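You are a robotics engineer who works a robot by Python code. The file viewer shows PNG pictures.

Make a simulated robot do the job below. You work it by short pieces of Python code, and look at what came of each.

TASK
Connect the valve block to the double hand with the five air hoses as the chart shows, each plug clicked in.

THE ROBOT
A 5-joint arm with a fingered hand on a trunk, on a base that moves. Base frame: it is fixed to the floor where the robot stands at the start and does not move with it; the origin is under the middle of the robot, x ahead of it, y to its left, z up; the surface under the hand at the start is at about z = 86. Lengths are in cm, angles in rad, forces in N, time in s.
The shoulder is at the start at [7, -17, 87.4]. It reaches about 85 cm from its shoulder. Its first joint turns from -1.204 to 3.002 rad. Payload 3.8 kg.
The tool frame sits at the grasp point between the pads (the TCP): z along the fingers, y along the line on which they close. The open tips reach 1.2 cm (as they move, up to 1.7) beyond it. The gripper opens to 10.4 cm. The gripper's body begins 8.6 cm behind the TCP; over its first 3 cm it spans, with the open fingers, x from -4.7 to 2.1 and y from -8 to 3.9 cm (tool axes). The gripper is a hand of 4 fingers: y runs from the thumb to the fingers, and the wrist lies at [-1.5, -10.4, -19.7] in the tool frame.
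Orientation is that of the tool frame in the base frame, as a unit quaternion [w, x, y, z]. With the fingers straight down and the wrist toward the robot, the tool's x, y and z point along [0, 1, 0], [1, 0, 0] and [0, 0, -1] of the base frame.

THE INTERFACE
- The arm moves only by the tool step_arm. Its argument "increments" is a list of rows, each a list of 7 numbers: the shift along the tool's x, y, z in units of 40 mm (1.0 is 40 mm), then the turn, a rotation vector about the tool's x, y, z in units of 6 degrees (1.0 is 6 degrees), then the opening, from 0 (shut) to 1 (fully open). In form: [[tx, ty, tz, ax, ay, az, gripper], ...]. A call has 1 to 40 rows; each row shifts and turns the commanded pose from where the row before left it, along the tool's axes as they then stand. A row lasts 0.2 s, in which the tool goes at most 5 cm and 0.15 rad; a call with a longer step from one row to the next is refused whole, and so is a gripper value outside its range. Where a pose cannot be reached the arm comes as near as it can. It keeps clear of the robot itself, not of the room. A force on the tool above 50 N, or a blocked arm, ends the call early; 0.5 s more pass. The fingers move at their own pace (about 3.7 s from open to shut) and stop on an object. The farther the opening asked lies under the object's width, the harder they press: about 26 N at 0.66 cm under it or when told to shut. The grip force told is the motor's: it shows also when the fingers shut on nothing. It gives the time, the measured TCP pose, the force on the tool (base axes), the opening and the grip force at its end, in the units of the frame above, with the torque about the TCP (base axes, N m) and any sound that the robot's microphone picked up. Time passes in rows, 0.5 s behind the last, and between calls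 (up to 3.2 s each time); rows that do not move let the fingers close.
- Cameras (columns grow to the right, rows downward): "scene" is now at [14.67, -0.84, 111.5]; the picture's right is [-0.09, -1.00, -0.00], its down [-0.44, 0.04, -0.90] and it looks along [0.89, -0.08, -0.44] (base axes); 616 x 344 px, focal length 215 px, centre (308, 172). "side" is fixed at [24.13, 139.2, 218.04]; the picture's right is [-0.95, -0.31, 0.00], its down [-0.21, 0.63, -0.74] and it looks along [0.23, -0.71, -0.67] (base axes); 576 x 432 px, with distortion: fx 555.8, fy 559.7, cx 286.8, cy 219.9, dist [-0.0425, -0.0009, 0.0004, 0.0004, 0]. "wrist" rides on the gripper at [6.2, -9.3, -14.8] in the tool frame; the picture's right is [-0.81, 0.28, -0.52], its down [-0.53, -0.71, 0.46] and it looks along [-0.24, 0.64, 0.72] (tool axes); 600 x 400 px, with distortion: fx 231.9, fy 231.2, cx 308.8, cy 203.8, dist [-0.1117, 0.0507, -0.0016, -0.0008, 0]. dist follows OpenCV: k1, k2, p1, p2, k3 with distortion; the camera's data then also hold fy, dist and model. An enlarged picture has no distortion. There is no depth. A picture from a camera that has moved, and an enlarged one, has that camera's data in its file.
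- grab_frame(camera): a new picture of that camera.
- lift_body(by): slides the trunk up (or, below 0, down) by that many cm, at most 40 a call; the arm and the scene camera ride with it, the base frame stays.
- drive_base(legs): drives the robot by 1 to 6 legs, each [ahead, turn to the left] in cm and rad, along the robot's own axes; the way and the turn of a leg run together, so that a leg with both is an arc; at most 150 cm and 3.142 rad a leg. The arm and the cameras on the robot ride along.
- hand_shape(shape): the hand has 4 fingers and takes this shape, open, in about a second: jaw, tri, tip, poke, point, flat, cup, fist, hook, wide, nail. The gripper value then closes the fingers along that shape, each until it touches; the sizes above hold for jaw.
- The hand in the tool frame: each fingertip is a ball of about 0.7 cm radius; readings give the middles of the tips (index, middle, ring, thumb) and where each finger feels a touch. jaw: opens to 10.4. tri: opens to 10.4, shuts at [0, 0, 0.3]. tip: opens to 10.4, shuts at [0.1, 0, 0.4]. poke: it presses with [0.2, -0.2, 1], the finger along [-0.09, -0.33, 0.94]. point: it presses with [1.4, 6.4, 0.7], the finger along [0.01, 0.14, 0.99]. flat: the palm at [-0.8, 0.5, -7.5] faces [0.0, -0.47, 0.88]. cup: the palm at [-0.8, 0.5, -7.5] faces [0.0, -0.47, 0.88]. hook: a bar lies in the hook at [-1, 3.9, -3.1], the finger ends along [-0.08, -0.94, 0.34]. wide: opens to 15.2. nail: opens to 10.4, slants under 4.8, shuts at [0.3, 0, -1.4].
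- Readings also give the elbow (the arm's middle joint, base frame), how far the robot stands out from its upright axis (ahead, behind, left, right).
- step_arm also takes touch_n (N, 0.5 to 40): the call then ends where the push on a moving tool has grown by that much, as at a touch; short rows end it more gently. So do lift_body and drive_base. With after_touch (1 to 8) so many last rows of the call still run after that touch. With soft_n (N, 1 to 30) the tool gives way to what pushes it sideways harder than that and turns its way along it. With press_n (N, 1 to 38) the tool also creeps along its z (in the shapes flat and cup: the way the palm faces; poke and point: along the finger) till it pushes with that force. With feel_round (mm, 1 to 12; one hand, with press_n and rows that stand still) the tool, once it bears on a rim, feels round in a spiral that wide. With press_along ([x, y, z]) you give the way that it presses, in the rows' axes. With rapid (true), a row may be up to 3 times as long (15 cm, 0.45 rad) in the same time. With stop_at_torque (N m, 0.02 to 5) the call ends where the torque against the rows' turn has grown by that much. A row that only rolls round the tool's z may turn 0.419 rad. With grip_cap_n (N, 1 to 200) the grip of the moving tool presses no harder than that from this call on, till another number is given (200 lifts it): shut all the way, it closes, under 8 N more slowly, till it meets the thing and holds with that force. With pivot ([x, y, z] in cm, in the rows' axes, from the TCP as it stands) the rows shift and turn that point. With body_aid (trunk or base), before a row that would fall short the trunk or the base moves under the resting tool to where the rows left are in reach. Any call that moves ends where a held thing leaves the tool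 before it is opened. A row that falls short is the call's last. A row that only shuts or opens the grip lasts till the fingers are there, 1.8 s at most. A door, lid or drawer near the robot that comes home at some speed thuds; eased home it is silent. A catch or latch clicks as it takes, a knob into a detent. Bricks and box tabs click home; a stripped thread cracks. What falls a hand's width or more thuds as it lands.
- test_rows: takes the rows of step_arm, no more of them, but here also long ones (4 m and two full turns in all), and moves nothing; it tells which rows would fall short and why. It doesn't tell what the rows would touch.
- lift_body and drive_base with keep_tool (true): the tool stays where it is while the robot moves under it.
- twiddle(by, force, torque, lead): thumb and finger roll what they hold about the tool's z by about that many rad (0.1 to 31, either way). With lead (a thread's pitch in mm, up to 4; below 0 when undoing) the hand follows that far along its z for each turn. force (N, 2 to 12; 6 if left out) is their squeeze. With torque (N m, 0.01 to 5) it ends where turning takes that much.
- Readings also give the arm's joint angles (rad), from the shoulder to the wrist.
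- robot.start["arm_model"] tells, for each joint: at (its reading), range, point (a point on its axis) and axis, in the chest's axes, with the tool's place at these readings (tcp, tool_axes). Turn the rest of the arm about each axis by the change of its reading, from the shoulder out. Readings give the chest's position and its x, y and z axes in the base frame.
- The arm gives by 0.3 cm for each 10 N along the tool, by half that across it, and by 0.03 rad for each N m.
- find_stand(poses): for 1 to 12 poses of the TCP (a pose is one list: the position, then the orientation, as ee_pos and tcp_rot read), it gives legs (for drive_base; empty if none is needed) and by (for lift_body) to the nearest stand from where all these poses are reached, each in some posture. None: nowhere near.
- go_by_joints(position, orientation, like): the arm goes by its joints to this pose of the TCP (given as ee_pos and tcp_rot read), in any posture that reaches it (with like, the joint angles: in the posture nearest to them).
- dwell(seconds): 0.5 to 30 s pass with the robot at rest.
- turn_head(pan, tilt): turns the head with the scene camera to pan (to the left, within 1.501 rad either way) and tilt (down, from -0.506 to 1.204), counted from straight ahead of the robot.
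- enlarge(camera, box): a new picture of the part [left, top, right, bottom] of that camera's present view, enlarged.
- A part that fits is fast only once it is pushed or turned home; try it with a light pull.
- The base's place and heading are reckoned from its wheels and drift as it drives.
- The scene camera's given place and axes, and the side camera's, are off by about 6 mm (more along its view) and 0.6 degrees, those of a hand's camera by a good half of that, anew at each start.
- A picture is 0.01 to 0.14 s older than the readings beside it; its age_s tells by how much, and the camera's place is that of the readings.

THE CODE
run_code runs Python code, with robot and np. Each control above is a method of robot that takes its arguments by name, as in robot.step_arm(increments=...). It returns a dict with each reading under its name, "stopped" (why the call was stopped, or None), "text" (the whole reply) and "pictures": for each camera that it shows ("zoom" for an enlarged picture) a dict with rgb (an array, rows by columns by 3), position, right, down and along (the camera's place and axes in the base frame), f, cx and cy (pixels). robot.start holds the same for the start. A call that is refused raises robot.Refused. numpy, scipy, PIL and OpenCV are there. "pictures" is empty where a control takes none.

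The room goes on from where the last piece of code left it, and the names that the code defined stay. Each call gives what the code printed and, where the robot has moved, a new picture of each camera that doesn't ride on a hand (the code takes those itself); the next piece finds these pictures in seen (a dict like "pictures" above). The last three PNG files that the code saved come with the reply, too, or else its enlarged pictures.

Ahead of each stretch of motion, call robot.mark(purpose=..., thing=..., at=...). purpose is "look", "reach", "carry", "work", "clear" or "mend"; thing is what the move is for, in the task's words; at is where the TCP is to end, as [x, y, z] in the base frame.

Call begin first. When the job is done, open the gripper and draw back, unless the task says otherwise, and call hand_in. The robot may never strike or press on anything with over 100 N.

Request:
begin()

```text
The code runs in /workdir/runs/start0.
clock: 0.0
ee_pos: [58.81, -10.87, 113.74]
tcp_rot: [0.0, 0.707, 0.707, 0.0]
force: [-0.7, -0.9, -0.3]
wrist_torque: [-0.02, 0.0, -0.01]
finger_gap: 10.36
gripper_force: 0.1
shape: jaw
fingertips: [[0.55, 5.79, 0.28], [-1.09, 5.94, 0.34], [-2.84, 5.9, 0.0], [0.04, -5.9, 0.21]]
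joint angles: [2.217, -0.077, 0.0, 0.426, 0.0, -1.995, 0.077]
elbow: [32.56, -14.5, 110.06]
trunk travel left (down, up): [-32.6, 61.4]
robot x, y, heading: [-0.27, 0.12, -0.0]
stands out: [66.4, 27.2, 30.9, 30.9]
chest position: [0.0, 0.07, 87.37]
chest axes: [[1.0, 0.0, -0.0001], [0.0, 1.0, 0.0001], [0.0001, -0.0001, 1.0]]
head pan, tilt: [-0.086, 0.457]
at 0 s; pictures: scene, side
```

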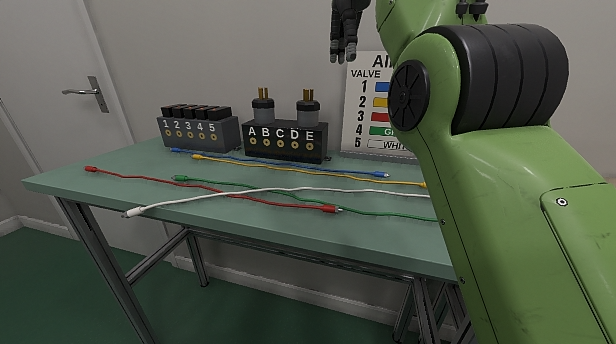

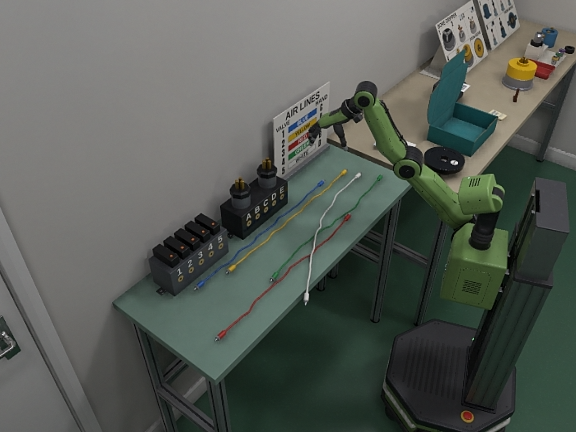

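```python
import numpy as np, json
from PIL import Image
s=robot.start
for k,v in s.items():
    if k not in('pictures','text'): print(k, v)
for c,p in s['pictures'].items():
    print(c,{k:v for k,v in p.items() if k!='rgb'})
a=robot.enlarge(camera='side',box=[260,70,350,180])
b=robot.enlarge(camera='scene',box=[150,80,340,190])
c=robot.grab_frame(camera='wrist')
Image.fromarray(a['pictures']['zoom']['rgb']).save('a.png')
Image.fromarray(b['pictures']['zoom']['rgb']).save('b.png')
Image.fromarray(c['pictures']['wrist']['rgb']).save('c.png')
print({k:v for k,v in b['pictures']['zoom'].items() if k!='rgb'}, b['pictures']['zoom']['rgb'].shape)
print({k:v for k,v in c['pictures']['wrist'].items() if k!='rgb'})
```

```text
stopped None
clock 0.0
ee_pos [58.81, -10.87, 113.74]
tcp_rot [0.0, 0.707, 0.707, 0.0]
force [-0.7, -0.9, -0.3]
wrist_torque [-0.02, 0.0, -0.01]
finger_gap 10.36
gripper_force 0.1
shape jaw
fingertips [[0.55, 5.79, 0.28], [-1.09, 5.94, 0.34], [-2.84, 5.9, 0.0], [0.04, -5.9, 0.21]]
joint angles [2.217, -0.077, 0.0, 0.426, 0.0, -1.995, 0.077]
elbow [32.56, -14.5, 110.06]
trunk travel left (down, up) [-32.6, 61.4]
robot x, y, heading [-0.27, 0.12, -0.0]
stands out [66.4, 27.2, 30.9, 30.9]
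chest position [0.0, 0.07, 87.37]
chest axes [[1.0, 0.0, -0.0001], [0.0, 1.0, 0.0001], [0.0001, -0.0001, 1.0]]
head pan, tilt [-0.086, 0.457]
arm_model {'at': [2.21639, -0.0761, 0.0, 0.42516, 0.0, -1.99578, 0.07592], 'range': [[-1.15192, 2.96706], [-0.40143, 2.56563], [0.0, 0.0], [0.03491, 2.51327], [0.0, 0.0], [-2.00713, 2.00713], [-3.00197, 3.00197]], 'point': [[7.0, -10.03, 0.01], [7.0, -16.95, 0.01], [15.11, -16.17, 6.12], [32.25, -14.37, 22.75], [39.18, -13.65, 29.27], [48.38, -12.31, 46.15], [51.69, -12.31, 41.76]], 'axis': [[0.0, -1.0, 0.0001], [0.6017, -0.0001, -0.7987], [0.0, 0.0, 0.0], [0.0607, -0.9971, 0.0458], [0.0, 0.0, 0.0], [0.0607, -0.9971, 0.0458], [0.6019, -0.0001, -0.7986]], 'slides': [False, False, False, False, False, False, False], 'tcp': [58.83, -10.81, 26.43], 'tool_axes': [[-0.0001, 1.0, -0.0001], [1.0, 0.0001, 0.0001], [0.0001, -0.0001, -1.0]]}
scene {'position': array([ 14.67,  -0.84, 111.5 ]), 'right': array([-8.590e-02, -9.963e-01, -1.000e-04]), 'down': array([-0.4394,  0.038 , -0.8975]), 'along': array([ 0.8942, -0.077 , -0.4411]), 'f': 215.4, 'cx': 308.0, 'cy': 172.0, 'age_s': 0.123}
wrist {'position': array([ 49.57,  -4.61, 128.51]), 'right': array([ 0.2748, -0.8098,  0.5183]), 'down': array([-0.7126, -0.5335, -0.4557]), 'along': array([ 0.6455, -0.2441, -0.7237]), 'f': 231.9, 'cx': 308.8, 'cy': 203.8, 'fy': 231.2, 'dist': array([-0.1117,  0.0507, -0.0016, -0.0008,  0.    ]), 'model': 'radial', 'age_s': 0.128}
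side {'position': array([ 24.13, 139.2 , 218.04]), 'right': array([-0.9512, -0.3087,  0.    ]), 'down': array([-0.2059,  0.6346, -0.7449]), 'along': array([ 0.2299, -0.7085, -0.6672]), 'f': 555.8, 'cx': 286.8, 'cy': 219.9, 'fy': 559.7, 'dist': array([-0.0425, -0.0009,  0.0004,  0.0004,  0.    ]), 'model': 'radial', 'age_s': 0.136}
{'position': array([ 14.67,  -0.84, 111.5 ]), 'right': array([-8.590e-02, -9.963e-01, -1.000e-04]), 'down': array([-0.4394,  0.038 , -0.8975]), 'along': array([ 0.8942, -0.077 , -0.4411]), 'f': 673.8, 'cx': 505.0, 'cy': 287.7, 'age_s': 0.123} (344, 616, 3)
{'position': array([ 49.57,  -4.61, 128.51]), 'right': array([ 0.2748, -0.8098,  0.5183]), 'down': array([-0.7126, -0.5335, -0.4557]), 'along': array([ 0.6455, -0.2441, -0.7237]), 'f': 231.9, 'cx': 308.8, 'cy': 203.8, 'fy': 231.2, 'dist': array([-0.1117,  0.0507, -0.0016, -0.0008,  0.    ]), 'model': 'radial', 'age_s': 0.128}
at 0 s; pictures: a.png, b.png, c.png
```

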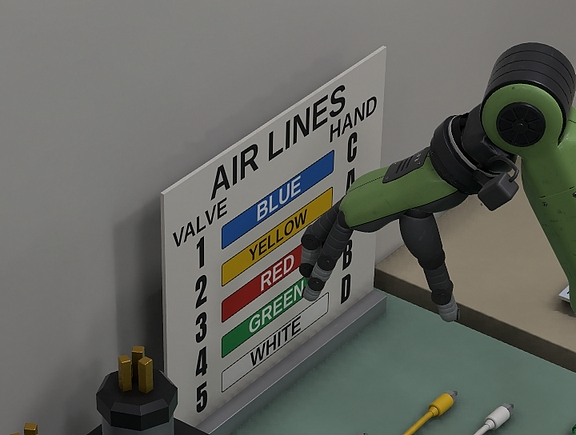

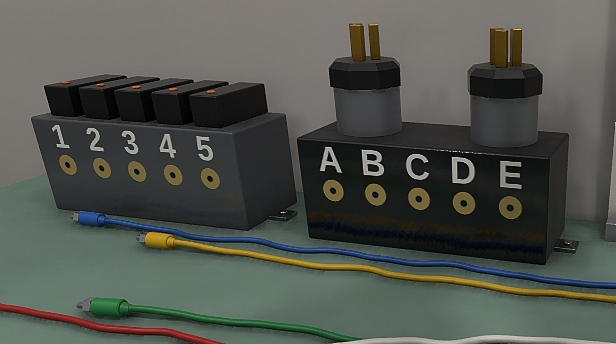

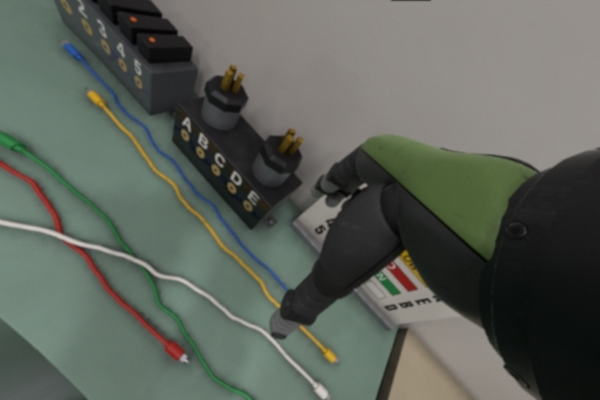

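```python
def Z(cam,box,name=None):
    r=robot.enlarge(camera=cam,box=[int(v) for v in box])
    p=r['pictures']['zoom']
    if name: Image.fromarray(p['rgb']).save(name)
    return p
w1=Z('wrist',[350,230,470,340],'a.png')
s1=Z('side',[295,90,340,145],'b.png')
s2=Z('scene',[110,190,190,235],'c.png')
print(w1['rgb'].shape,s1['rgb'].shape,s2['rgb'].shape)
```

```text
(396, 600, 3) (435, 576, 3) (344, 616, 3)
at 0 s; pictures: a.png, b.png, c.png
```

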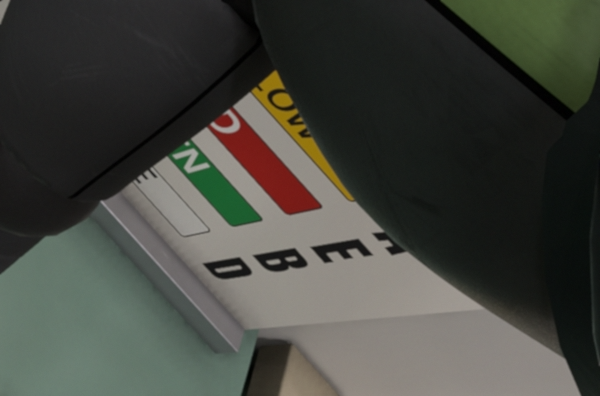

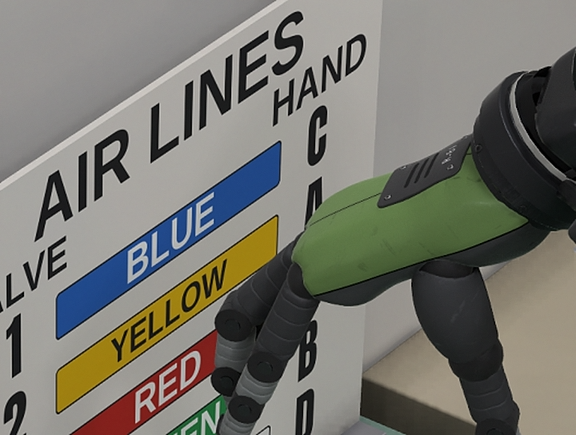

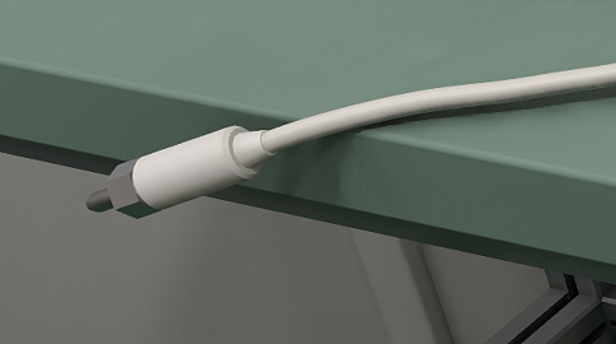

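```python
import cv2
def ray(p,uv):
    u,v=uv
    if 'dist' in p and p.get('dist') is not None:
        K=np.array([[p['f'],0,p['cx']],[0,p.get('fy',p['f']),p['cy']],[0,0,1.]])
        x,y=cv2.undistortPointsIter(np.array([[[u,v]]],float),K,np.array(p['dist']),None,None,(3,50,1e-9))[0,0]
    else:
        x=(u-p['cx'])/p['f']; y=(v-p['cy'])/p.get('fy',p['f'])
    d=x*np.array(p['right'])+y*np.array(p['down'])+np.array(p['along'])
    return np.array(p['position'],float), d/np.linalg.norm(d)
def proj(p,X):
    X=np.atleast_2d(np.array(X,float))-np.array(p['position'])
    x=X@p['right'];y=X@p['down'];z=X@p['along']
    x=x/z;y=y/z
    if 'dist' in p and p.get('dist') is not None:
        k1,k2,p1,p2,k3=p['dist'];r=x*x+y*y;g=1+k1*r+k2*r*r+k3*r**3
        x,y=x*g+2*p1*x*y+p2*(r+2*x*x), y*g+p1*(r+2*y*y)+2*p2*x*y
    return np.c_[p['f']*x+p['cx'],p.get('fy',p['f'])*y+p['cy']]
def onz(p,uv,z):
    o,d=ray(p,uv);return o+d*(z-o[2])/d[2]
def tri(*obs):
    A=np.zeros((3,3));b=np.zeros(3);L=[]
    for p,uv in obs:
        o,d=ray(p,uv);M=np.eye(3)-np.outer(d,d);A+=M;b+=M@o;L.append((o,M))
    X=np.linalg.solve(A,b)
    return X,[round(float(np.linalg.norm(M@(X-o))),2) for o,M in L]
np.set_printoptions(precision=3,suppress=True,linewidth=150)
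sA=Z('side',[145,205,245,300],'a.png')
sB=Z('side',[210,150,306,245],'b.png')
sC=Z('side',[300,160,396,232],'c.png')
scB=b['pictures']['zoom']; wr0=c['pictures']['wrist']
```

```text
at 0 s; pictures: a.png, b.png, c.png
```

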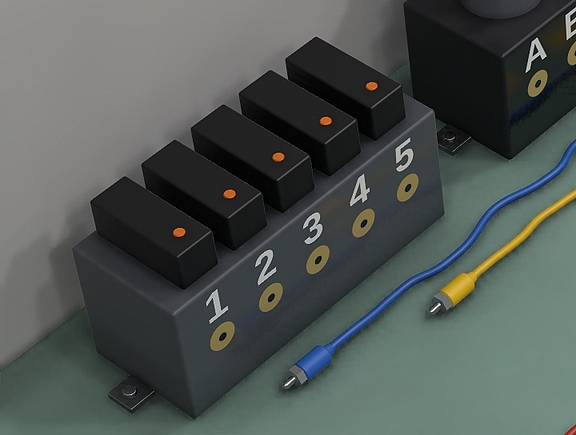

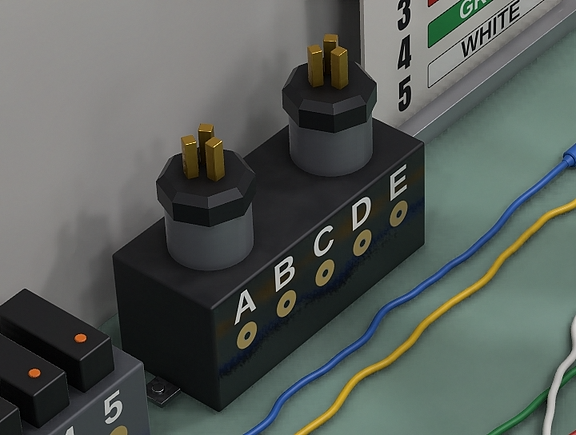

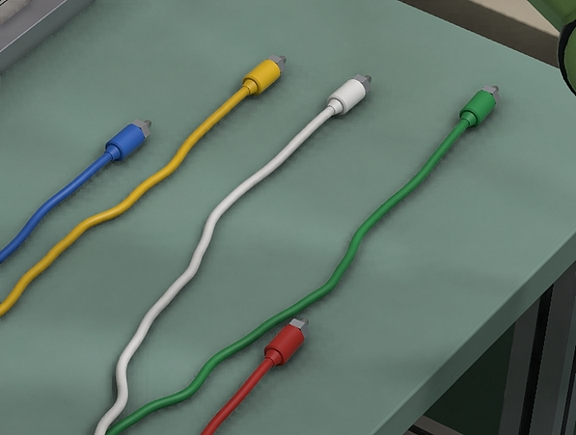

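```python
cA=Z('scene',[150,105,252,162],'a.png')
cB=Z('scene',[233,110,335,167],'b.png')
cC=Z('scene',[300,165,440,225],'c.png')
```

```text
at 0 s; pictures: a.png, b.png, c.png
```

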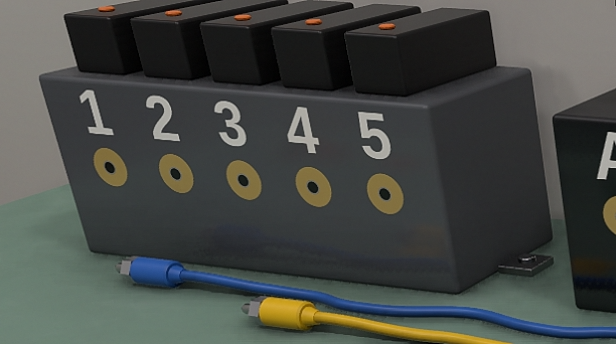

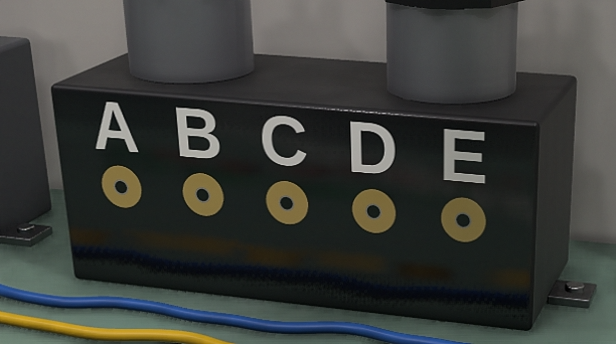

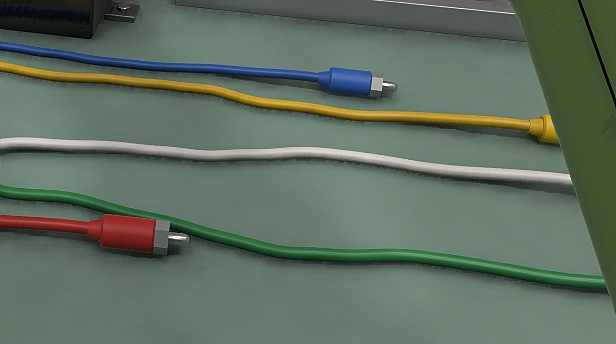

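```python
from scipy import ndimage as ndi
def ringc(p,uv,rad=30):
    im=p['rgb'].astype(float);u,v=map(int,uv)
    x0,y0=max(u-rad,0),max(v-rad,0)
    sub=im[y0:v+rad,x0:u+rad]
    sc=(sub[...,0]+sub[...,1])/2-sub[...,2]
    m=sc>0.5*np.percentile(sc,95)
    m=ndi.binary_fill_holes(m)
    l,n=ndi.label(m);k=l[v-y0,u-x0]
    if k==0:
        k=1+np.argmax(ndi.sum(m,l,range(1,n+1)))
    yy,xx=np.nonzero(l==k)
    return np.array([xx.mean()+x0,yy.mean()+y0]),len(xx)
obs={}
for n,a_,b_ in zip('12345',[(110,167),(176,174),(243,180),(313,187),(385,194)],[(222,335),(270,297),(318,259),(363,222),(408,187)]):
    obs[n]=[(cA,ringc(cA,a_)[0]),(sA,ringc(sA,b_,20)[0])]
for n,a_,b_ in zip('ABCDE',[(121,187),(203,195),(287,203),(373,211),(463,220)],[(247,335),(286,303),(325,272),(362,243),(398,213)]):
    obs[n]=[(cB,ringc(cB,a_)[0]),(sB,ringc(sB,b_,20)[0])]
for n in obs: print(n,tri(*obs[n]),[o[1] for o in obs[n]])
wA=Z('wrist',[40,0,190,100],'a.png')
wB=Z('wrist',[140,110,305,220],'b.png')
wC=Z('wrist',[150,270,345,400],'c.png')
```

```text
1 (array([90.361, 40.325, 91.327]), [0.21, 0.21]) [array([109.983, 166.593]), array([221.79 , 335.903])]
2 (array([88.819, 36.101, 91.307]), [0.22, 0.22]) [array([175.739, 172.948]), array([270.337, 296.844])]
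3 (array([87.279, 31.877, 91.284]), [0.23, 0.23]) [array([243.433, 179.564]), array([317.416, 258.967])]
4 (array([85.755, 27.668, 91.251]), [0.23, 0.23]) [array([313.084, 186.339]), array([362.829, 222.529])]
5 (array([84.213, 23.456, 91.227]), [0.24, 0.24]) [array([384.689, 193.27 ]), array([407.151, 187.074])]
A (array([79.427, 10.331, 91.159]), [0.27, 0.27]) [array([121.121, 186.101]), array([246.322, 334.687])]
B (array([77.886,  6.104, 91.136]), [0.28, 0.28]) [array([202.657, 193.952]), array([285.92 , 302.944])]
C (array([76.345,  1.891, 91.11 ]), [0.28, 0.28]) [array([286.576, 202.063]), array([324.378, 272.286])]
D (array([74.817, -2.338, 91.09 ]), [0.3, 0.3]) [array([373.396, 210.497]), array([361.715, 241.977])]
E (array([73.291, -6.553, 91.054]), [0.31, 0.31]) [array([462.951, 219.254]), array([398.007, 212.955])]
at 0 s; pictures: a.png, b.png, c.png
```

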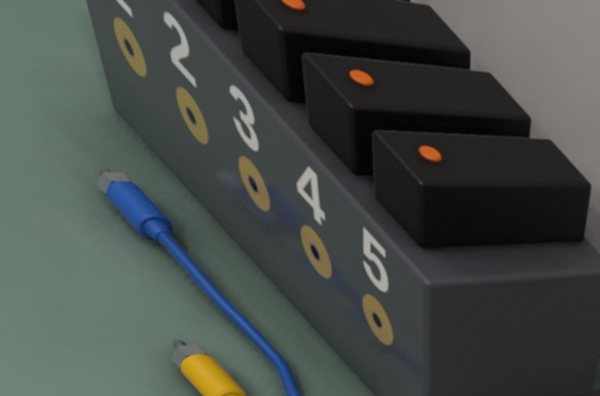

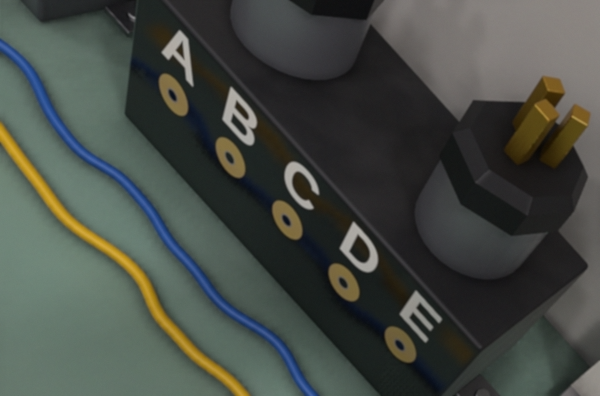

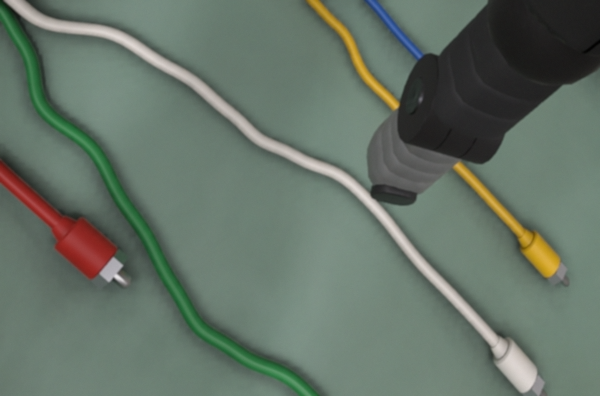

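```python
h1=Z('side',[300,85,380,155],'a.png')
h2=Z('scene',[290,0,410,67],'b.png')
h3=Z('wrist',[250,130,550,350],'c.png')
```

```text
at 0 s; pictures: a.png, b.png, c.png
```

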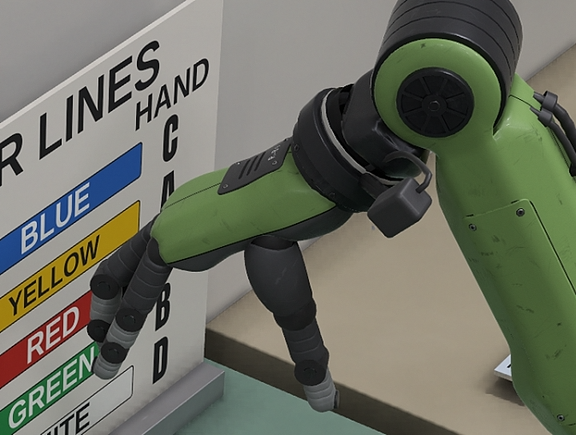

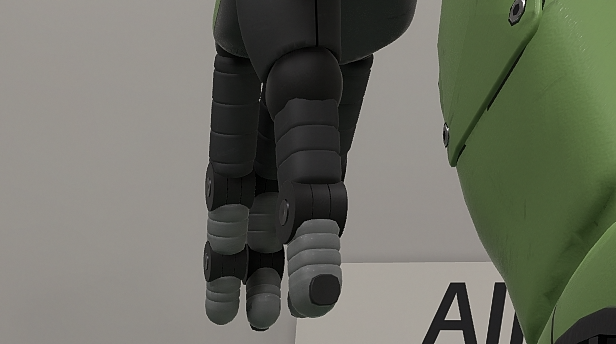

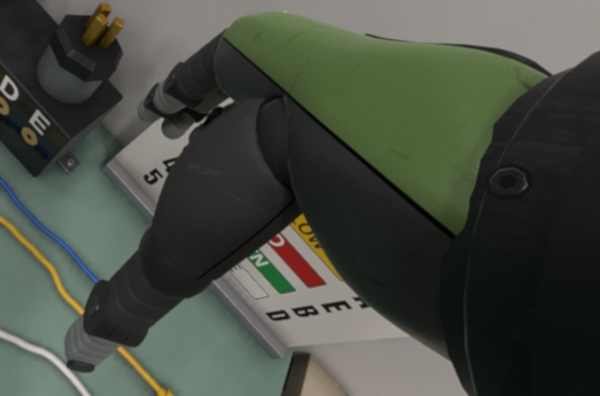

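```python
sD=Z('side',[255,220,375,310],'a.png')
sE=Z('side',[190,290,286,362],'b.png')
cD=Z('scene',[70,150,200,222],'c.png')
```

```text
at 0 s; pictures: a.png, b.png, c.png
```

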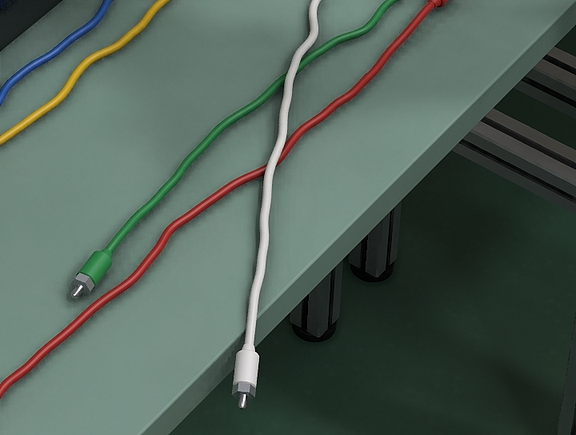

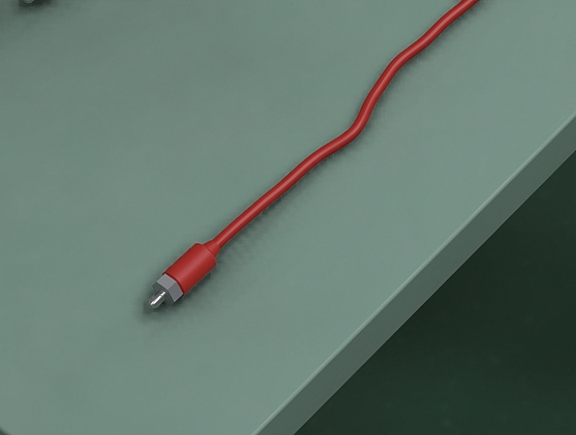

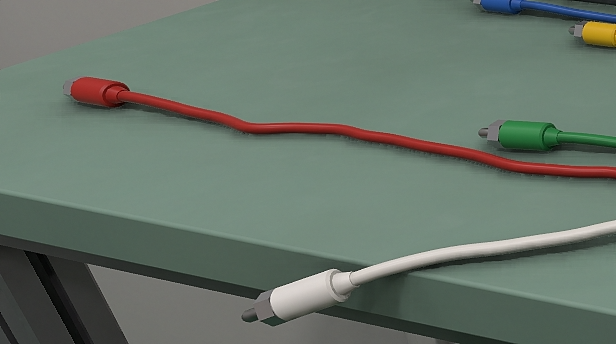

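```python
from scipy.optimize import least_squares
from scipy.spatial.transform import Rotation as Rot
for n,a_ in zip('12345',[(130,47),(192,115),(254,184),(316,251),(377,320)]):
    obs[n]=obs[n][:2]+[(wA,ringc(wA,a_,36)[0])]
for n,a_ in zip('ABCDE',[(173,95),(230,157),(287,220),(344,282),(400,344)]):
    obs[n]=obs[n][:2]+[(wB,ringc(wB,a_,28)[0])]
for n in obs: print(n,obs[n][2][1],tri(*obs[n]))
pts={
'blueL_tip':[(cA,(114,265)),(sA,(283,389)),(wA,(103,168))],
'yelL_tip':[(cA,(241,307)),(sA,(431,315)),(wA,(179,340))],
'redR_tip':[(cC,(189,240)),(wC,(129,285))],
'yelR_tip':[(sC,(285,57)),(wC,(568,285))],
'blueR_tip':[(sC,(151,121)),(cC,(397,87))],
'grnL_tip':[(sD,(73,297)),(cD,(478,132))],
'whtL_tip':[(sD,(242,408)),(cD,(241,318))],
'redL_tip':[(sE,(150,307)),(cD,(62,87))],
'V_topFR':[(cA,(431,103)),(sA,(434,110)),(wA,(427,281))],
'V_topFL':[(cA,(39,75)),(sA,(174,317))],
'V_botFL':[(cA,(90,252)),(sA,(195,418)),(wA,(114,106))],
'H_topFL':[(cB,(51,86)),(sB,(212,309))],
'H_topFR':[(cB,(538,123)),(sB,(424,143)),(wB,(476,352))],
'H_botFL':[(cB,(75,277)),(sB,(220,411)),(wB,(125,117))],
'H_botFR':[(cB,(529,330)),(sB,(424,243))],
'or5':[(cA,(386,26)),(sA,(371.5,86)),(wA,(430,153))],
'or4':[(cA,(314,22)),(sA,(325.5,121)),(wA,(361,77))],
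'v5_topFR':[(cA,(399,36)),(sA,(402,88)),(wA,(417,185))],
}
def adj(p,d):
    q=dict(p);R=Rot.from_rotvec(d[3:6]).as_matrix()
    q['position']=np.array(p['position'])+d[:3]
    for k in('right','down','along'):q[k]=R@np.array(p[k])
    return q
def camof(p):
    return 0 if abs(p['position'][2]-111.5)<.1 else (1 if p['position'][2]>200 else 2)
SU={'1':0,'2':-4.5,'3':-9,'4':-13.5,'5':-18,'A':-32,'B':-36.5,'C':-41,'D':-45.5,'E':-50}
def res(x):
    r=[];th=x[21];u=np.array([-np.sin(th),np.cos(th),0])
    for n in obs:
        X=x[18:21]+u*(SU[n]+(x[22] if n in 'ABCDE' else 0))
        for p,uv in obs[n]:
            i=camof(p);r+=list((proj(adj(p,x[6*i:6*i+6]),X)[0]-uv-0.5)/0.7)
    for j,n in enumerate(pts):
        X=x[23+3*j:26+3*j]
        for p,uv in pts[n]:
            i=camof(p);r+=list((proj(adj(p,x[6*i:6*i+6]),X)[0]-uv)/2.5)
    for i,sg in enumerate([1,1,.55]):
        r+=list(x[6*i:6*i+3]/(.4*sg))+list(x[6*i+3:6*i+6]/(.007*sg))
    return np.array(r)
x0=np.r_[np.zeros(18),90.36,40.3,91.3,-.349,0,np.concatenate([tri(*pts[n])[0] for n in pts])]
sol=least_squares(res,x0);x=sol.x
print(sol.cost,x[:18].reshape(3,6),x[18:23])
print(np.sqrt(np.diag(np.linalg.inv(sol.jac.T@sol.jac)))[18:23])
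DC=x[:18].reshape(3,6).copy()
th=x[21];S1=x[18:21].copy()
RT=Rot.from_euler('z',th).as_matrix()
O=np.array([S1[0],S1[1],0])
toT=lambda X:(np.array(X)-O)@RT
for j,n in enumerate(pts):print(n,x[23+3*j:26+3*j],toT(x[23+3*j:26+3*j]))
print('robot',toT([0,0,0]))
```

```text
1 [129.559  46.549] (array([90.235, 40.566, 91.636]), [0.46, 0.19, 0.41])
2 [191.79  114.981] (array([88.714, 36.353, 91.618]), [0.48, 0.2, 0.42])
3 [253.56 182.77] (array([87.194, 32.146, 91.604]), [0.5, 0.2, 0.45])
4 [315.61  250.942] (array([85.694, 27.946, 91.568]), [0.5, 0.21, 0.46])
5 [377.501 319.036] (array([84.182, 23.737, 91.535]), [0.5, 0.22, 0.46])
A [173.005  94.305] (array([79.486, 10.62 , 91.429]), [0.51, 0.28, 0.49])
B [229.995 156.914] (array([77.98 ,  6.387, 91.386]), [0.51, 0.3, 0.5])
C [286.871 219.672] (array([76.478,  2.152, 91.325]), [0.48, 0.32, 0.49])
D [343.639 281.903] (array([74.986, -2.1  , 91.274]), [0.48, 0.36, 0.49])
E [399.858 344.075] (array([73.494, -6.349, 91.199]), [0.45, 0.38, 0.49])
14.090738011650235 [[ 0.109  0.032  0.403 -0.009 -0.006  0.005]
 [-0.204  0.538  0.301 -0.001  0.002  0.004]
 [ 0.029 -0.172 -0.213  0.002  0.002 -0.004]] [90.467 40.712 91.609 -0.347  0.02 ]
[0.249 0.234 0.23  0.003 0.039]
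blueL_tip [86.961 40.022 86.934] [-3.063 -1.841 86.934]
yelL_tip [80.229 30.551 86.889] [ -6.175 -13.037  86.889]
redR_tip [ 48.648 -10.635  86.951] [-21.873 -62.506  86.951]
yelR_tip [ 56.105 -35.993  86.9  ] [ -6.24  -83.818  86.9  ]
blueR_tip [ 62.626 -26.278  87.041] [ -3.41  -72.466  87.041]
grnL_tip [65.439 29.343 86.887] [-19.673 -19.2    86.887]
whtL_tip [52.502 33.322 84.9  ] [-33.192 -19.856  84.9  ]
redL_tip [72.897 55.652 86.938] [-21.603   8.077  86.938]
V_topFR [83.334 20.473 96.611] [  0.171 -21.459  96.611]
V_topFL [91.695 43.862 96.483] [ 0.084  3.38  96.483]
V_botFL [91.663 43.861 86.314] [ 0.054  3.368 86.314]
H_topFL [80.827 13.783 96.483] [  0.088 -28.602  96.483]
H_topFR [72.272 -9.43  96.516] [ -0.066 -53.342  96.516]
H_botFL [80.707 13.713 86.273] [ -0.    -28.709  86.273]
H_botFR [72.416 -9.467 86.266] [  0.082 -53.327  86.266]
or5 [86.748 22.958 99.909] [  2.537 -17.961  99.909]
or4 [88.275 27.18  99.899] [  2.539 -13.472  99.899]
v5_topFR [84.816 21.989 99.648] [  1.05  -19.53   99.648]
robot [-71.239 -69.042   0.   ]
at 0 s; pictures: none, as the robot has not moved
```

```python
A0=lambda p:adj(p,DC[camof(p)])
fromT=lambda X:np.array(X)@RT.T+O
S0=robot.start['pictures']
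def T3(*o): 
    X,e=tri(*[(A0(p),uv) for p,uv in o]);return toT(X),e
print('tower L jaw',T3((scB,(375,24)),(sB,(214,142))), T3((scB,(356,24)),(sB,(190,140))))
print('tower R jaw',T3((scB,(497,29)),(sB,(339,50)),(wB,(543,108))))
for uv in [(114,302),(215,380),(410,184),(340,150)]: print('table',toT(onz(A0(S0['side']),uv,86.1)))
for uv in [(144,432),(566,2)]: print('edge',toT(onz(A0(sD),uv,86.1)))
for uv in [(256,432),(575,117)]: print('edge',toT(onz(A0(sE),uv,86.1)))
for uv in [(176,6),(524,40)]: print('chart base',toT(onz(A0(cC),uv,86.1)))
for uv in [(312,335),(373,275)]: print('leg',toT(onz(A0(sD),uv,0)))
for uv in [(376,320)]: print('leg',toT(onz(A0(S0['side']),uv,0)))
pr=Z('scene',[315,198,350,218],'a.png')
def topview(p,z,xr=(-45,15),yr=(-100,20),s=10):
    xs=np.arange(xr[1],xr[0],-1/s);ys=np.arange(yr[1],yr[0],-1/s)
    Xg,Yg=np.meshgrid(xs,ys,indexing='ij')
    P=fromT(np.c_[Xg.ravel(),Yg.ravel(),np.full(Xg.size,z)])
    uv=proj(p,P).reshape(*Xg.shape,2).astype(np.float32)-0.5
    im=cv2.remap(p['rgb'],uv[...,0],uv[...,1],cv2.INTER_CUBIC)
    return im
im=topview(A0(Z('side',[110,140,420,390])),86.7).copy()
for y in range(-100,21,10):
    c_=int((20-y)*10);cv2.line(im,(c_,0),(c_,599),(255,255,255),1);cv2.putText(im,str(y),(c_+2,12),0,.4,(255,255,0))
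for x_ in range(-40,11,10):
    r_=int((15-x_)*10);cv2.line(im,(0,r_),(1199,r_),(255,255,255),1);cv2.putText(im,str(x_),(2,r_-2),0,.4,(255,255,0))
Image.fromarray(im).save('b.png')
Z('side',[300,150,576,432],'c.png');
```

```text
tower L jaw (array([  4.832, -35.004, 106.141]), [0.57, 0.57]) (array([  5.462, -33.112, 106.478]), [0.02, 0.02])
tower R jaw (array([  3.77 , -47.728, 106.667]), [0.18, 0.09, 0.13])
table [13.328 16.442 86.1  ]
table [-29.843  16.891  86.1  ]
table [-29.922 -91.676  86.1  ]
table [  4.002 -93.796  86.1  ]
edge [-29.926 -13.72   86.1  ]
edge [-29.479 -65.155  86.1  ]
edge [-29.774   9.71   86.1  ]
edge [-29.931 -14.11   86.1  ]
chart base [  7.932 -57.994  86.1  ]
chart base [  8.429 -81.54   86.1  ]
leg [  7.218 -90.215   0.   ]
leg [   6.99  -101.479    0.   ]
leg [-25.816 -91.322   0.   ]
at 0 s; pictures: a.png, b.png, c.png
```

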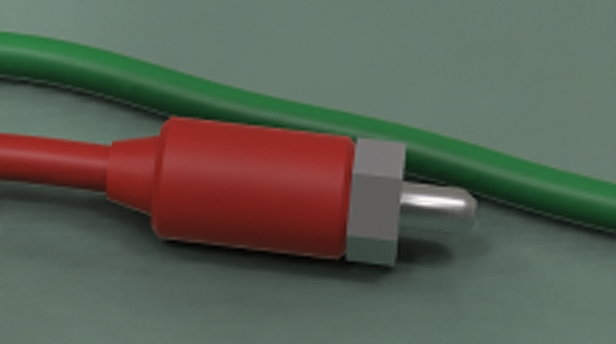

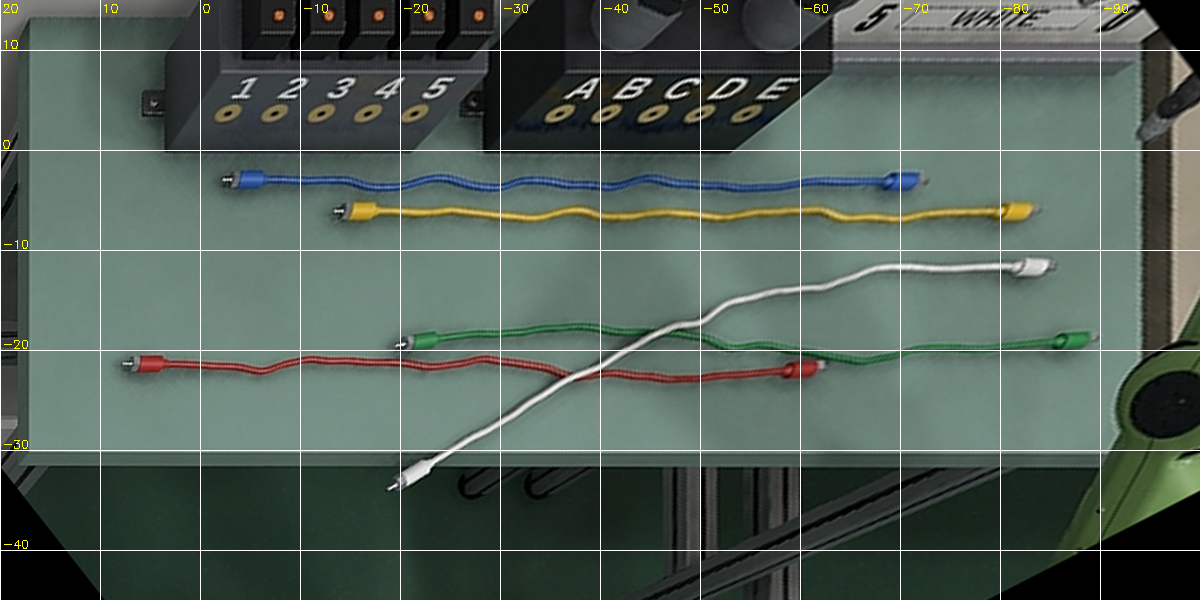

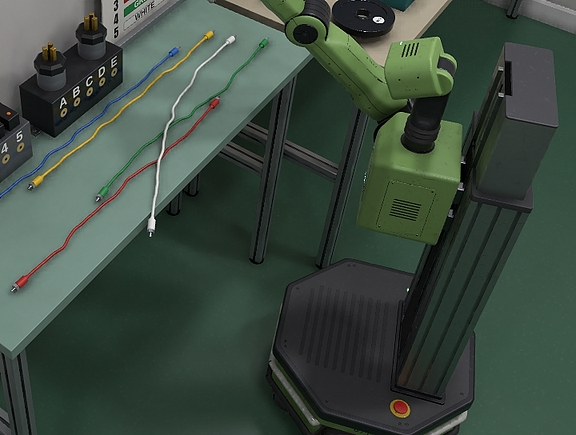

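```python
for uv in [(478,212),(400,203),(350,200),(158,180),(108,170),(250,125),(245,248)]: print(toT(onz(A0(pr),uv,86.9)))
robot.mark(purpose='reach',thing='air hose plug',at=[58.8,-10.9,113.7])
r=robot.hand_shape(shape='tip');print(r['text'])
h1=Z('side',[300,85,380,155],'a.png')
h2=Z('scene',[290,0,410,67],'b.png')
h3=Z('wrist',[250,130,550,350],'c.png')
```

```text
[-21.819 -62.513  86.9  ]
[-21.895 -61.57   86.9  ]
[-22.001 -60.971  86.9  ]
[-22.236 -58.62   86.9  ]
[-22.199 -57.98   86.9  ]
[-20.751 -59.504  86.9  ]
[-23.314 -59.905  86.9  ]
clock: 0.9
ee_pos: [58.81, -10.86, 113.74]
tcp_rot: [0.0, 0.707, 0.707, 0.0]
force: [0.1, -0.3, 0.6]
wrist_torque: [0.01, -0.04, 0.0]
finger_gap: 10.29
gripper_force: 0.1
shape: tip
fingertips: [[0.13, 5.79, 0.21], [-0.92, -0.4, -4.17], [-2.49, -0.67, -4.95], [0.04, -5.9, 0.21]]
joint angles: [2.217, -0.077, 0.0, 0.424, 0.0, -1.995, 0.077]
elbow: [32.56, -14.5, 110.06]
trunk travel left (down, up): [-32.6, 61.4]
robot x, y, heading: [-0.27, 0.12, -0.0]
stands out: [65.5, 27.2, 30.9, 30.9]
chest position: [0.0, 0.07, 87.37]
chest axes: [[1.0, 0.0, 0.0], [0.0, 1.0, 0.0001], [0.0, -0.0001, 1.0]]
head pan, tilt: [-0.086, 0.457]
at 1 s; pictures: scene, side, a.png, b.png, c.png
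```

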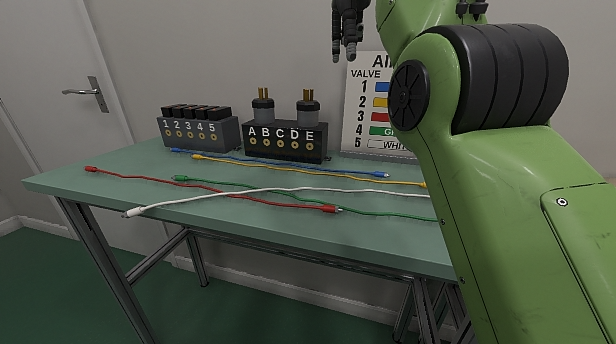

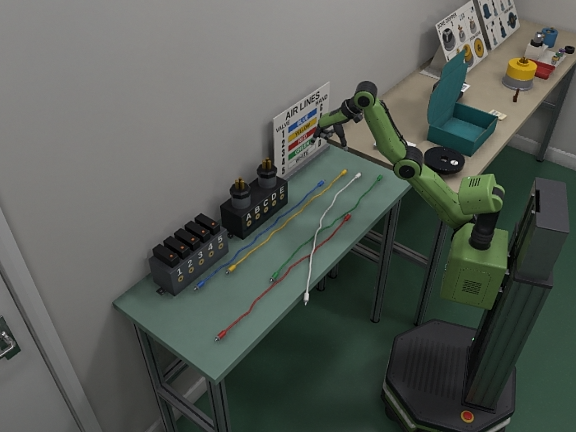

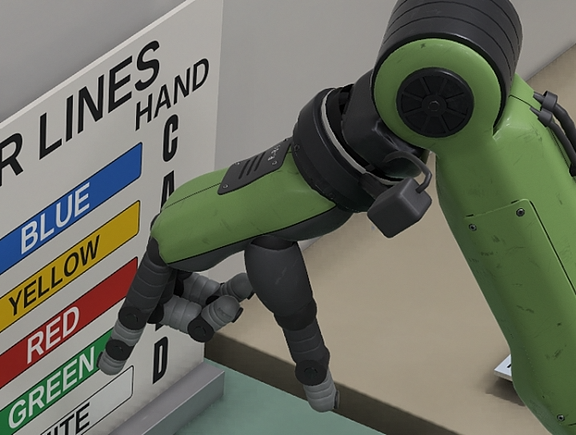

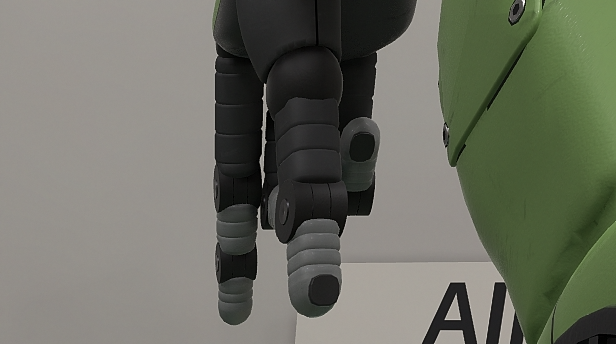

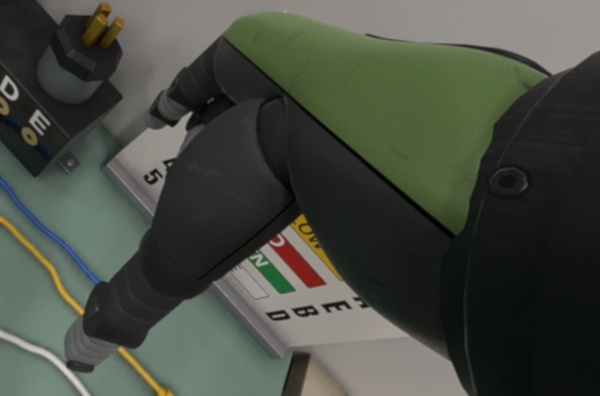

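```python
def q2R(q): return Rot.from_quat([q[1],q[2],q[3],q[0]]).as_matrix()
def R2q(R):
    q=Rot.from_matrix(R).as_quat();return [float(q[3]),float(q[0]),float(q[1]),float(q[2])]
P0=np.array(r['ee_pos']);R0=q2R(r['tcp_rot'])
def HT(*o):
    X,e=tri(*[(A0(p),uv) for p,uv in o]);return (X-P0)@R0,e
for n,a_,b_ in [('itip',(110,364),(235,308)),('iDIP',(121,345),(237,266)),('iPIP',(135,311),(235,192)),('mDIP',(203,324),(282,210)),('ttip',(322,398),(314,290)),('tIP',(312,365),(311,210)),('tMCP',(295,312),(304,80)),('rtip',(243,283),(360,135))]:
    print(n,HT((h1,a_),(h2,b_)))
def onx(p,uv,xt):
    o,d=ray(A0(p),uv);o=(o-P0)@R0;d=d@R0;return o+d*(xt-o[0])/d[0]
for n,uv,xt in [('iMCP',(168,245),1),('mPIP',(160,305),-1.3),('tbase',(270,258),0),('cam',(398,208),6.4),('cam1',(368,212),6.4),('cam2',(430,200),6.4),('wrist',(437,101),2.2),('wristedge',(437,137),2.2),('cuff top',(310,100),-1),('cuff bottom',(365,212),0),('palm top',(200,175),-1)]:
    print(n,onx(h1,uv,xt))
AM=robot.start['arm_model'];JI=[0,1,3,5,6]
Jp=np.array(AM['point'])[JI];Ja=np.array(AM['axis'])[JI];Ja/=np.linalg.norm(Ja,axis=1)[:,None];Jat=np.array(AM['at'])[JI];Jr=np.array(AM['range'])[JI]
TCP0=np.array(AM['tcp']);TR0=Rot.from_matrix(np.array(AM['tool_axes']).T).as_matrix()
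def skew(a):return np.array([[0,-a[2],a[1]],[a[2],0,-a[0]],[-a[1],a[0],0]])
JK=[skew(a) for a in Ja];JK2=[k@k for k in JK];I3=np.eye(3)
def fk(q,full=False):
    R=I3;t=np.zeros(3);ps=[];ax=[]
    for i in range(5):
        ps.append(R@Jp[i]+t);ax.append(R@Ja[i])
        d=q[i]-Jat[i];Ri=I3+np.sin(d)*JK[i]+(1-np.cos(d))*JK2[i]
        t=t+R@(Jp[i]-Ri@Jp[i]);R=R@Ri
    if full:return R@TCP0+t,R@TR0,np.array(ps),np.array(ax)
    return R@TCP0+t,R@TR0
print(fk(np.array(r['joint angles'])[JI],True))
for rows in ([[1,0,0,0,0,0,1]]*5,[[0,0,0,0,0,1,1]]*8,[[0,0,0,0,1,0,1]]*6,[[0,0,1,0,0,0,1]]*6):
    t=robot.test_rows(increments=rows);print(t)
```

```text
itip (array([0.272, 5.562, 0.326]), [0.03, 0.03])
iDIP (array([ 0.412,  4.954, -1.113]), [0.03, 0.03])
iPIP (array([ 0.757,  4.195, -3.555]), [0.03, 0.03])
mDIP (array([-0.333,  0.754, -2.708]), [0.09, 0.09])
ttip (array([ 0.118, -6.075,  0.142]), [0.01, 0.01])
tIP (array([ 0.29 , -5.443, -1.988]), [0.05, 0.05])
tMCP (array([ 0.613, -4.412, -5.355]), [0.13, 0.13])
rtip (array([-2.299, -0.887, -4.584]), [0.08, 0.08])
iMCP [ 1.     2.508 -8.129]
mPIP [-1.3    3.358 -2.867]
tbase [ 0.   -2.7  -7.78]
cam [  6.4   -10.179 -15.932]
cam1 [  6.4    -8.738 -15.43 ]
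cam2 [  6.4   -11.685 -16.667]
wrist [  2.2   -10.833 -19.597]
wristedge [  2.2  -11.02 -17.65]
cuff top [ -1.     -3.938 -16.669]
cuff bottom [  0.     -7.424 -11.443]
palm top [ -1.      1.497 -11.334]
(array([ 58.83 , -10.754,  26.436]), array([[ 0.,  1.,  0.],
       [ 1., -0., -0.],
       [-0.,  0., -1.]]), array([[  7.   , -10.03 ,   0.01 ],
       [  7.   , -16.95 ,   0.01 ],
       [ 32.234, -14.34 ,  22.764],
       [ 48.376, -12.254,  46.154],
       [ 51.687, -12.255,  41.765]]), array([[ 0.   , -1.   ,  0.   ],
       [ 0.602, -0.   , -0.798],
       [ 0.061, -0.997,  0.046],
       [ 0.061, -0.997,  0.046],
       [ 0.602, -0.   , -0.798]]))
{'stopped': None, 'text': 'would fall short: row 2, 3, 4, 5 (row 2: the arm is stretched; short by 3.1 cm and 0.017 rad; no clear posture reaches the last pose from here; with body_aid the robot looks for a place from which the rows are in reach)\nfingertips at the last pose, as now bent (base frame): [[64.6, 9.3, 113.5], [58.4, 8.3, 118.0], [58.1, 6.7, 118.8], [52.9, 9.2, 113.6]]', 'would fall short': 'row 2, 3, 4, 5 (row 2: the arm is stretched; short by 3.1 cm and 0.017 rad; no clear posture reaches the last pose from here; with body_aid the robot looks for a place from which the rows are in reach)', 'fingertips at the last pose, as now bent (base frame)': [[64.6, 9.3, 113.5], [58.4, 8.3, 118.0], [58.1, 6.7, 118.8], [52.9, 9.2, 113.6]], 'pictures': {}}
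{'stopped': None, 'text': 'would fall short: row 1, 2, 3, 4, 5, 6, 7, 8 (row 1: joint 3 at its end (1 is at the shoulder); short by 0.2 cm and 0.07 rad; no clear posture reaches the last pose from here; with body_aid the robot looks for a place from which the rows are in reach)\nfingertips at the last pose, as now bent (base frame): [[62.8, -15.1, 113.5], [57.9, -11.1, 118.0], [56.5, -12.0, 118.8], [54.9, -6.4, 113.6]]', 'would fall short': 'row 1, 2, 3, 4, 5, 6, 7, 8 (row 1: joint 3 at its end (1 is at the shoulder); short by 0.2 cm and 0.07 rad; no clear posture reaches the last pose from here; with body_aid the robot looks for a place from which the rows are in reach)', 'fingertips at the last pose, as now bent (base frame)': [[62.8, -15.1, 113.5], [57.9, -11.1, 118.0], [56.5, -12.0, 118.8], [54.9, -6.4, 113.6]], 'pictures': {}}
{'stopped': None, 'text': 'would fall short: row 1, 2, 3, 4, 5, 6 (row 1: joint 4 at its end (1 is at the shoulder); short by 0.1 cm and 0.087 rad; no clear posture reaches the last pose from here; with body_aid the robot looks for a place from which the rows are in reach)\nfingertips at the last pose, as now bent (base frame): [[64.6, -10.6, 113.6], [58.4, -14.0, 116.7], [58.1, -15.8, 116.4], [52.9, -10.7, 113.6]]', 'would fall short': 'row 1, 2, 3, 4, 5, 6 (row 1: joint 4 at its end (1 is at the shoulder); short by 0.1 cm and 0.087 rad; no clear posture reaches the last pose from here; with body_aid the robot looks for a place from which the rows are in reach)', 'fingertips at the last pose, as now bent (base frame)': [[64.6, -10.6, 113.6], [58.4, -14.0, 116.7], [58.1, -15.8, 116.4], [52.9, -10.7, 113.6]], 'pictures': {}}
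{'stopped': None, 'text': 'would fall short: row 1, 2, 3, 4, 5, 6 (row 1: joint 4 at its end (1 is at the shoulder); short by 3.6 cm and 0.0 rad; no clear posture reaches the last pose from here; with body_aid the robot looks for a place from which the rows are in reach)\nfingertips at the last pose, as now bent (base frame): [[64.6, -10.7, 89.5], [58.4, -11.7, 94.0], [58.1, -13.3, 94.8], [52.9, -10.8, 89.6]]', 'would fall short': 'row 1, 2, 3, 4, 5, 6 (row 1: joint 4 at its end (1 is at the shoulder); short by 3.6 cm and 0.0 rad; no clear posture reaches the last pose from here; with body_aid the robot looks for a place from which the rows are in reach)', 'fingertips at the last pose, as now bent (base frame)': [[64.6, -10.7, 89.5], [58.4, -11.7, 94.0], [58.1, -13.3, 94.8], [52.9, -10.8, 89.6]], 'pictures': {}}
at 1 s; pictures: scene, side
```

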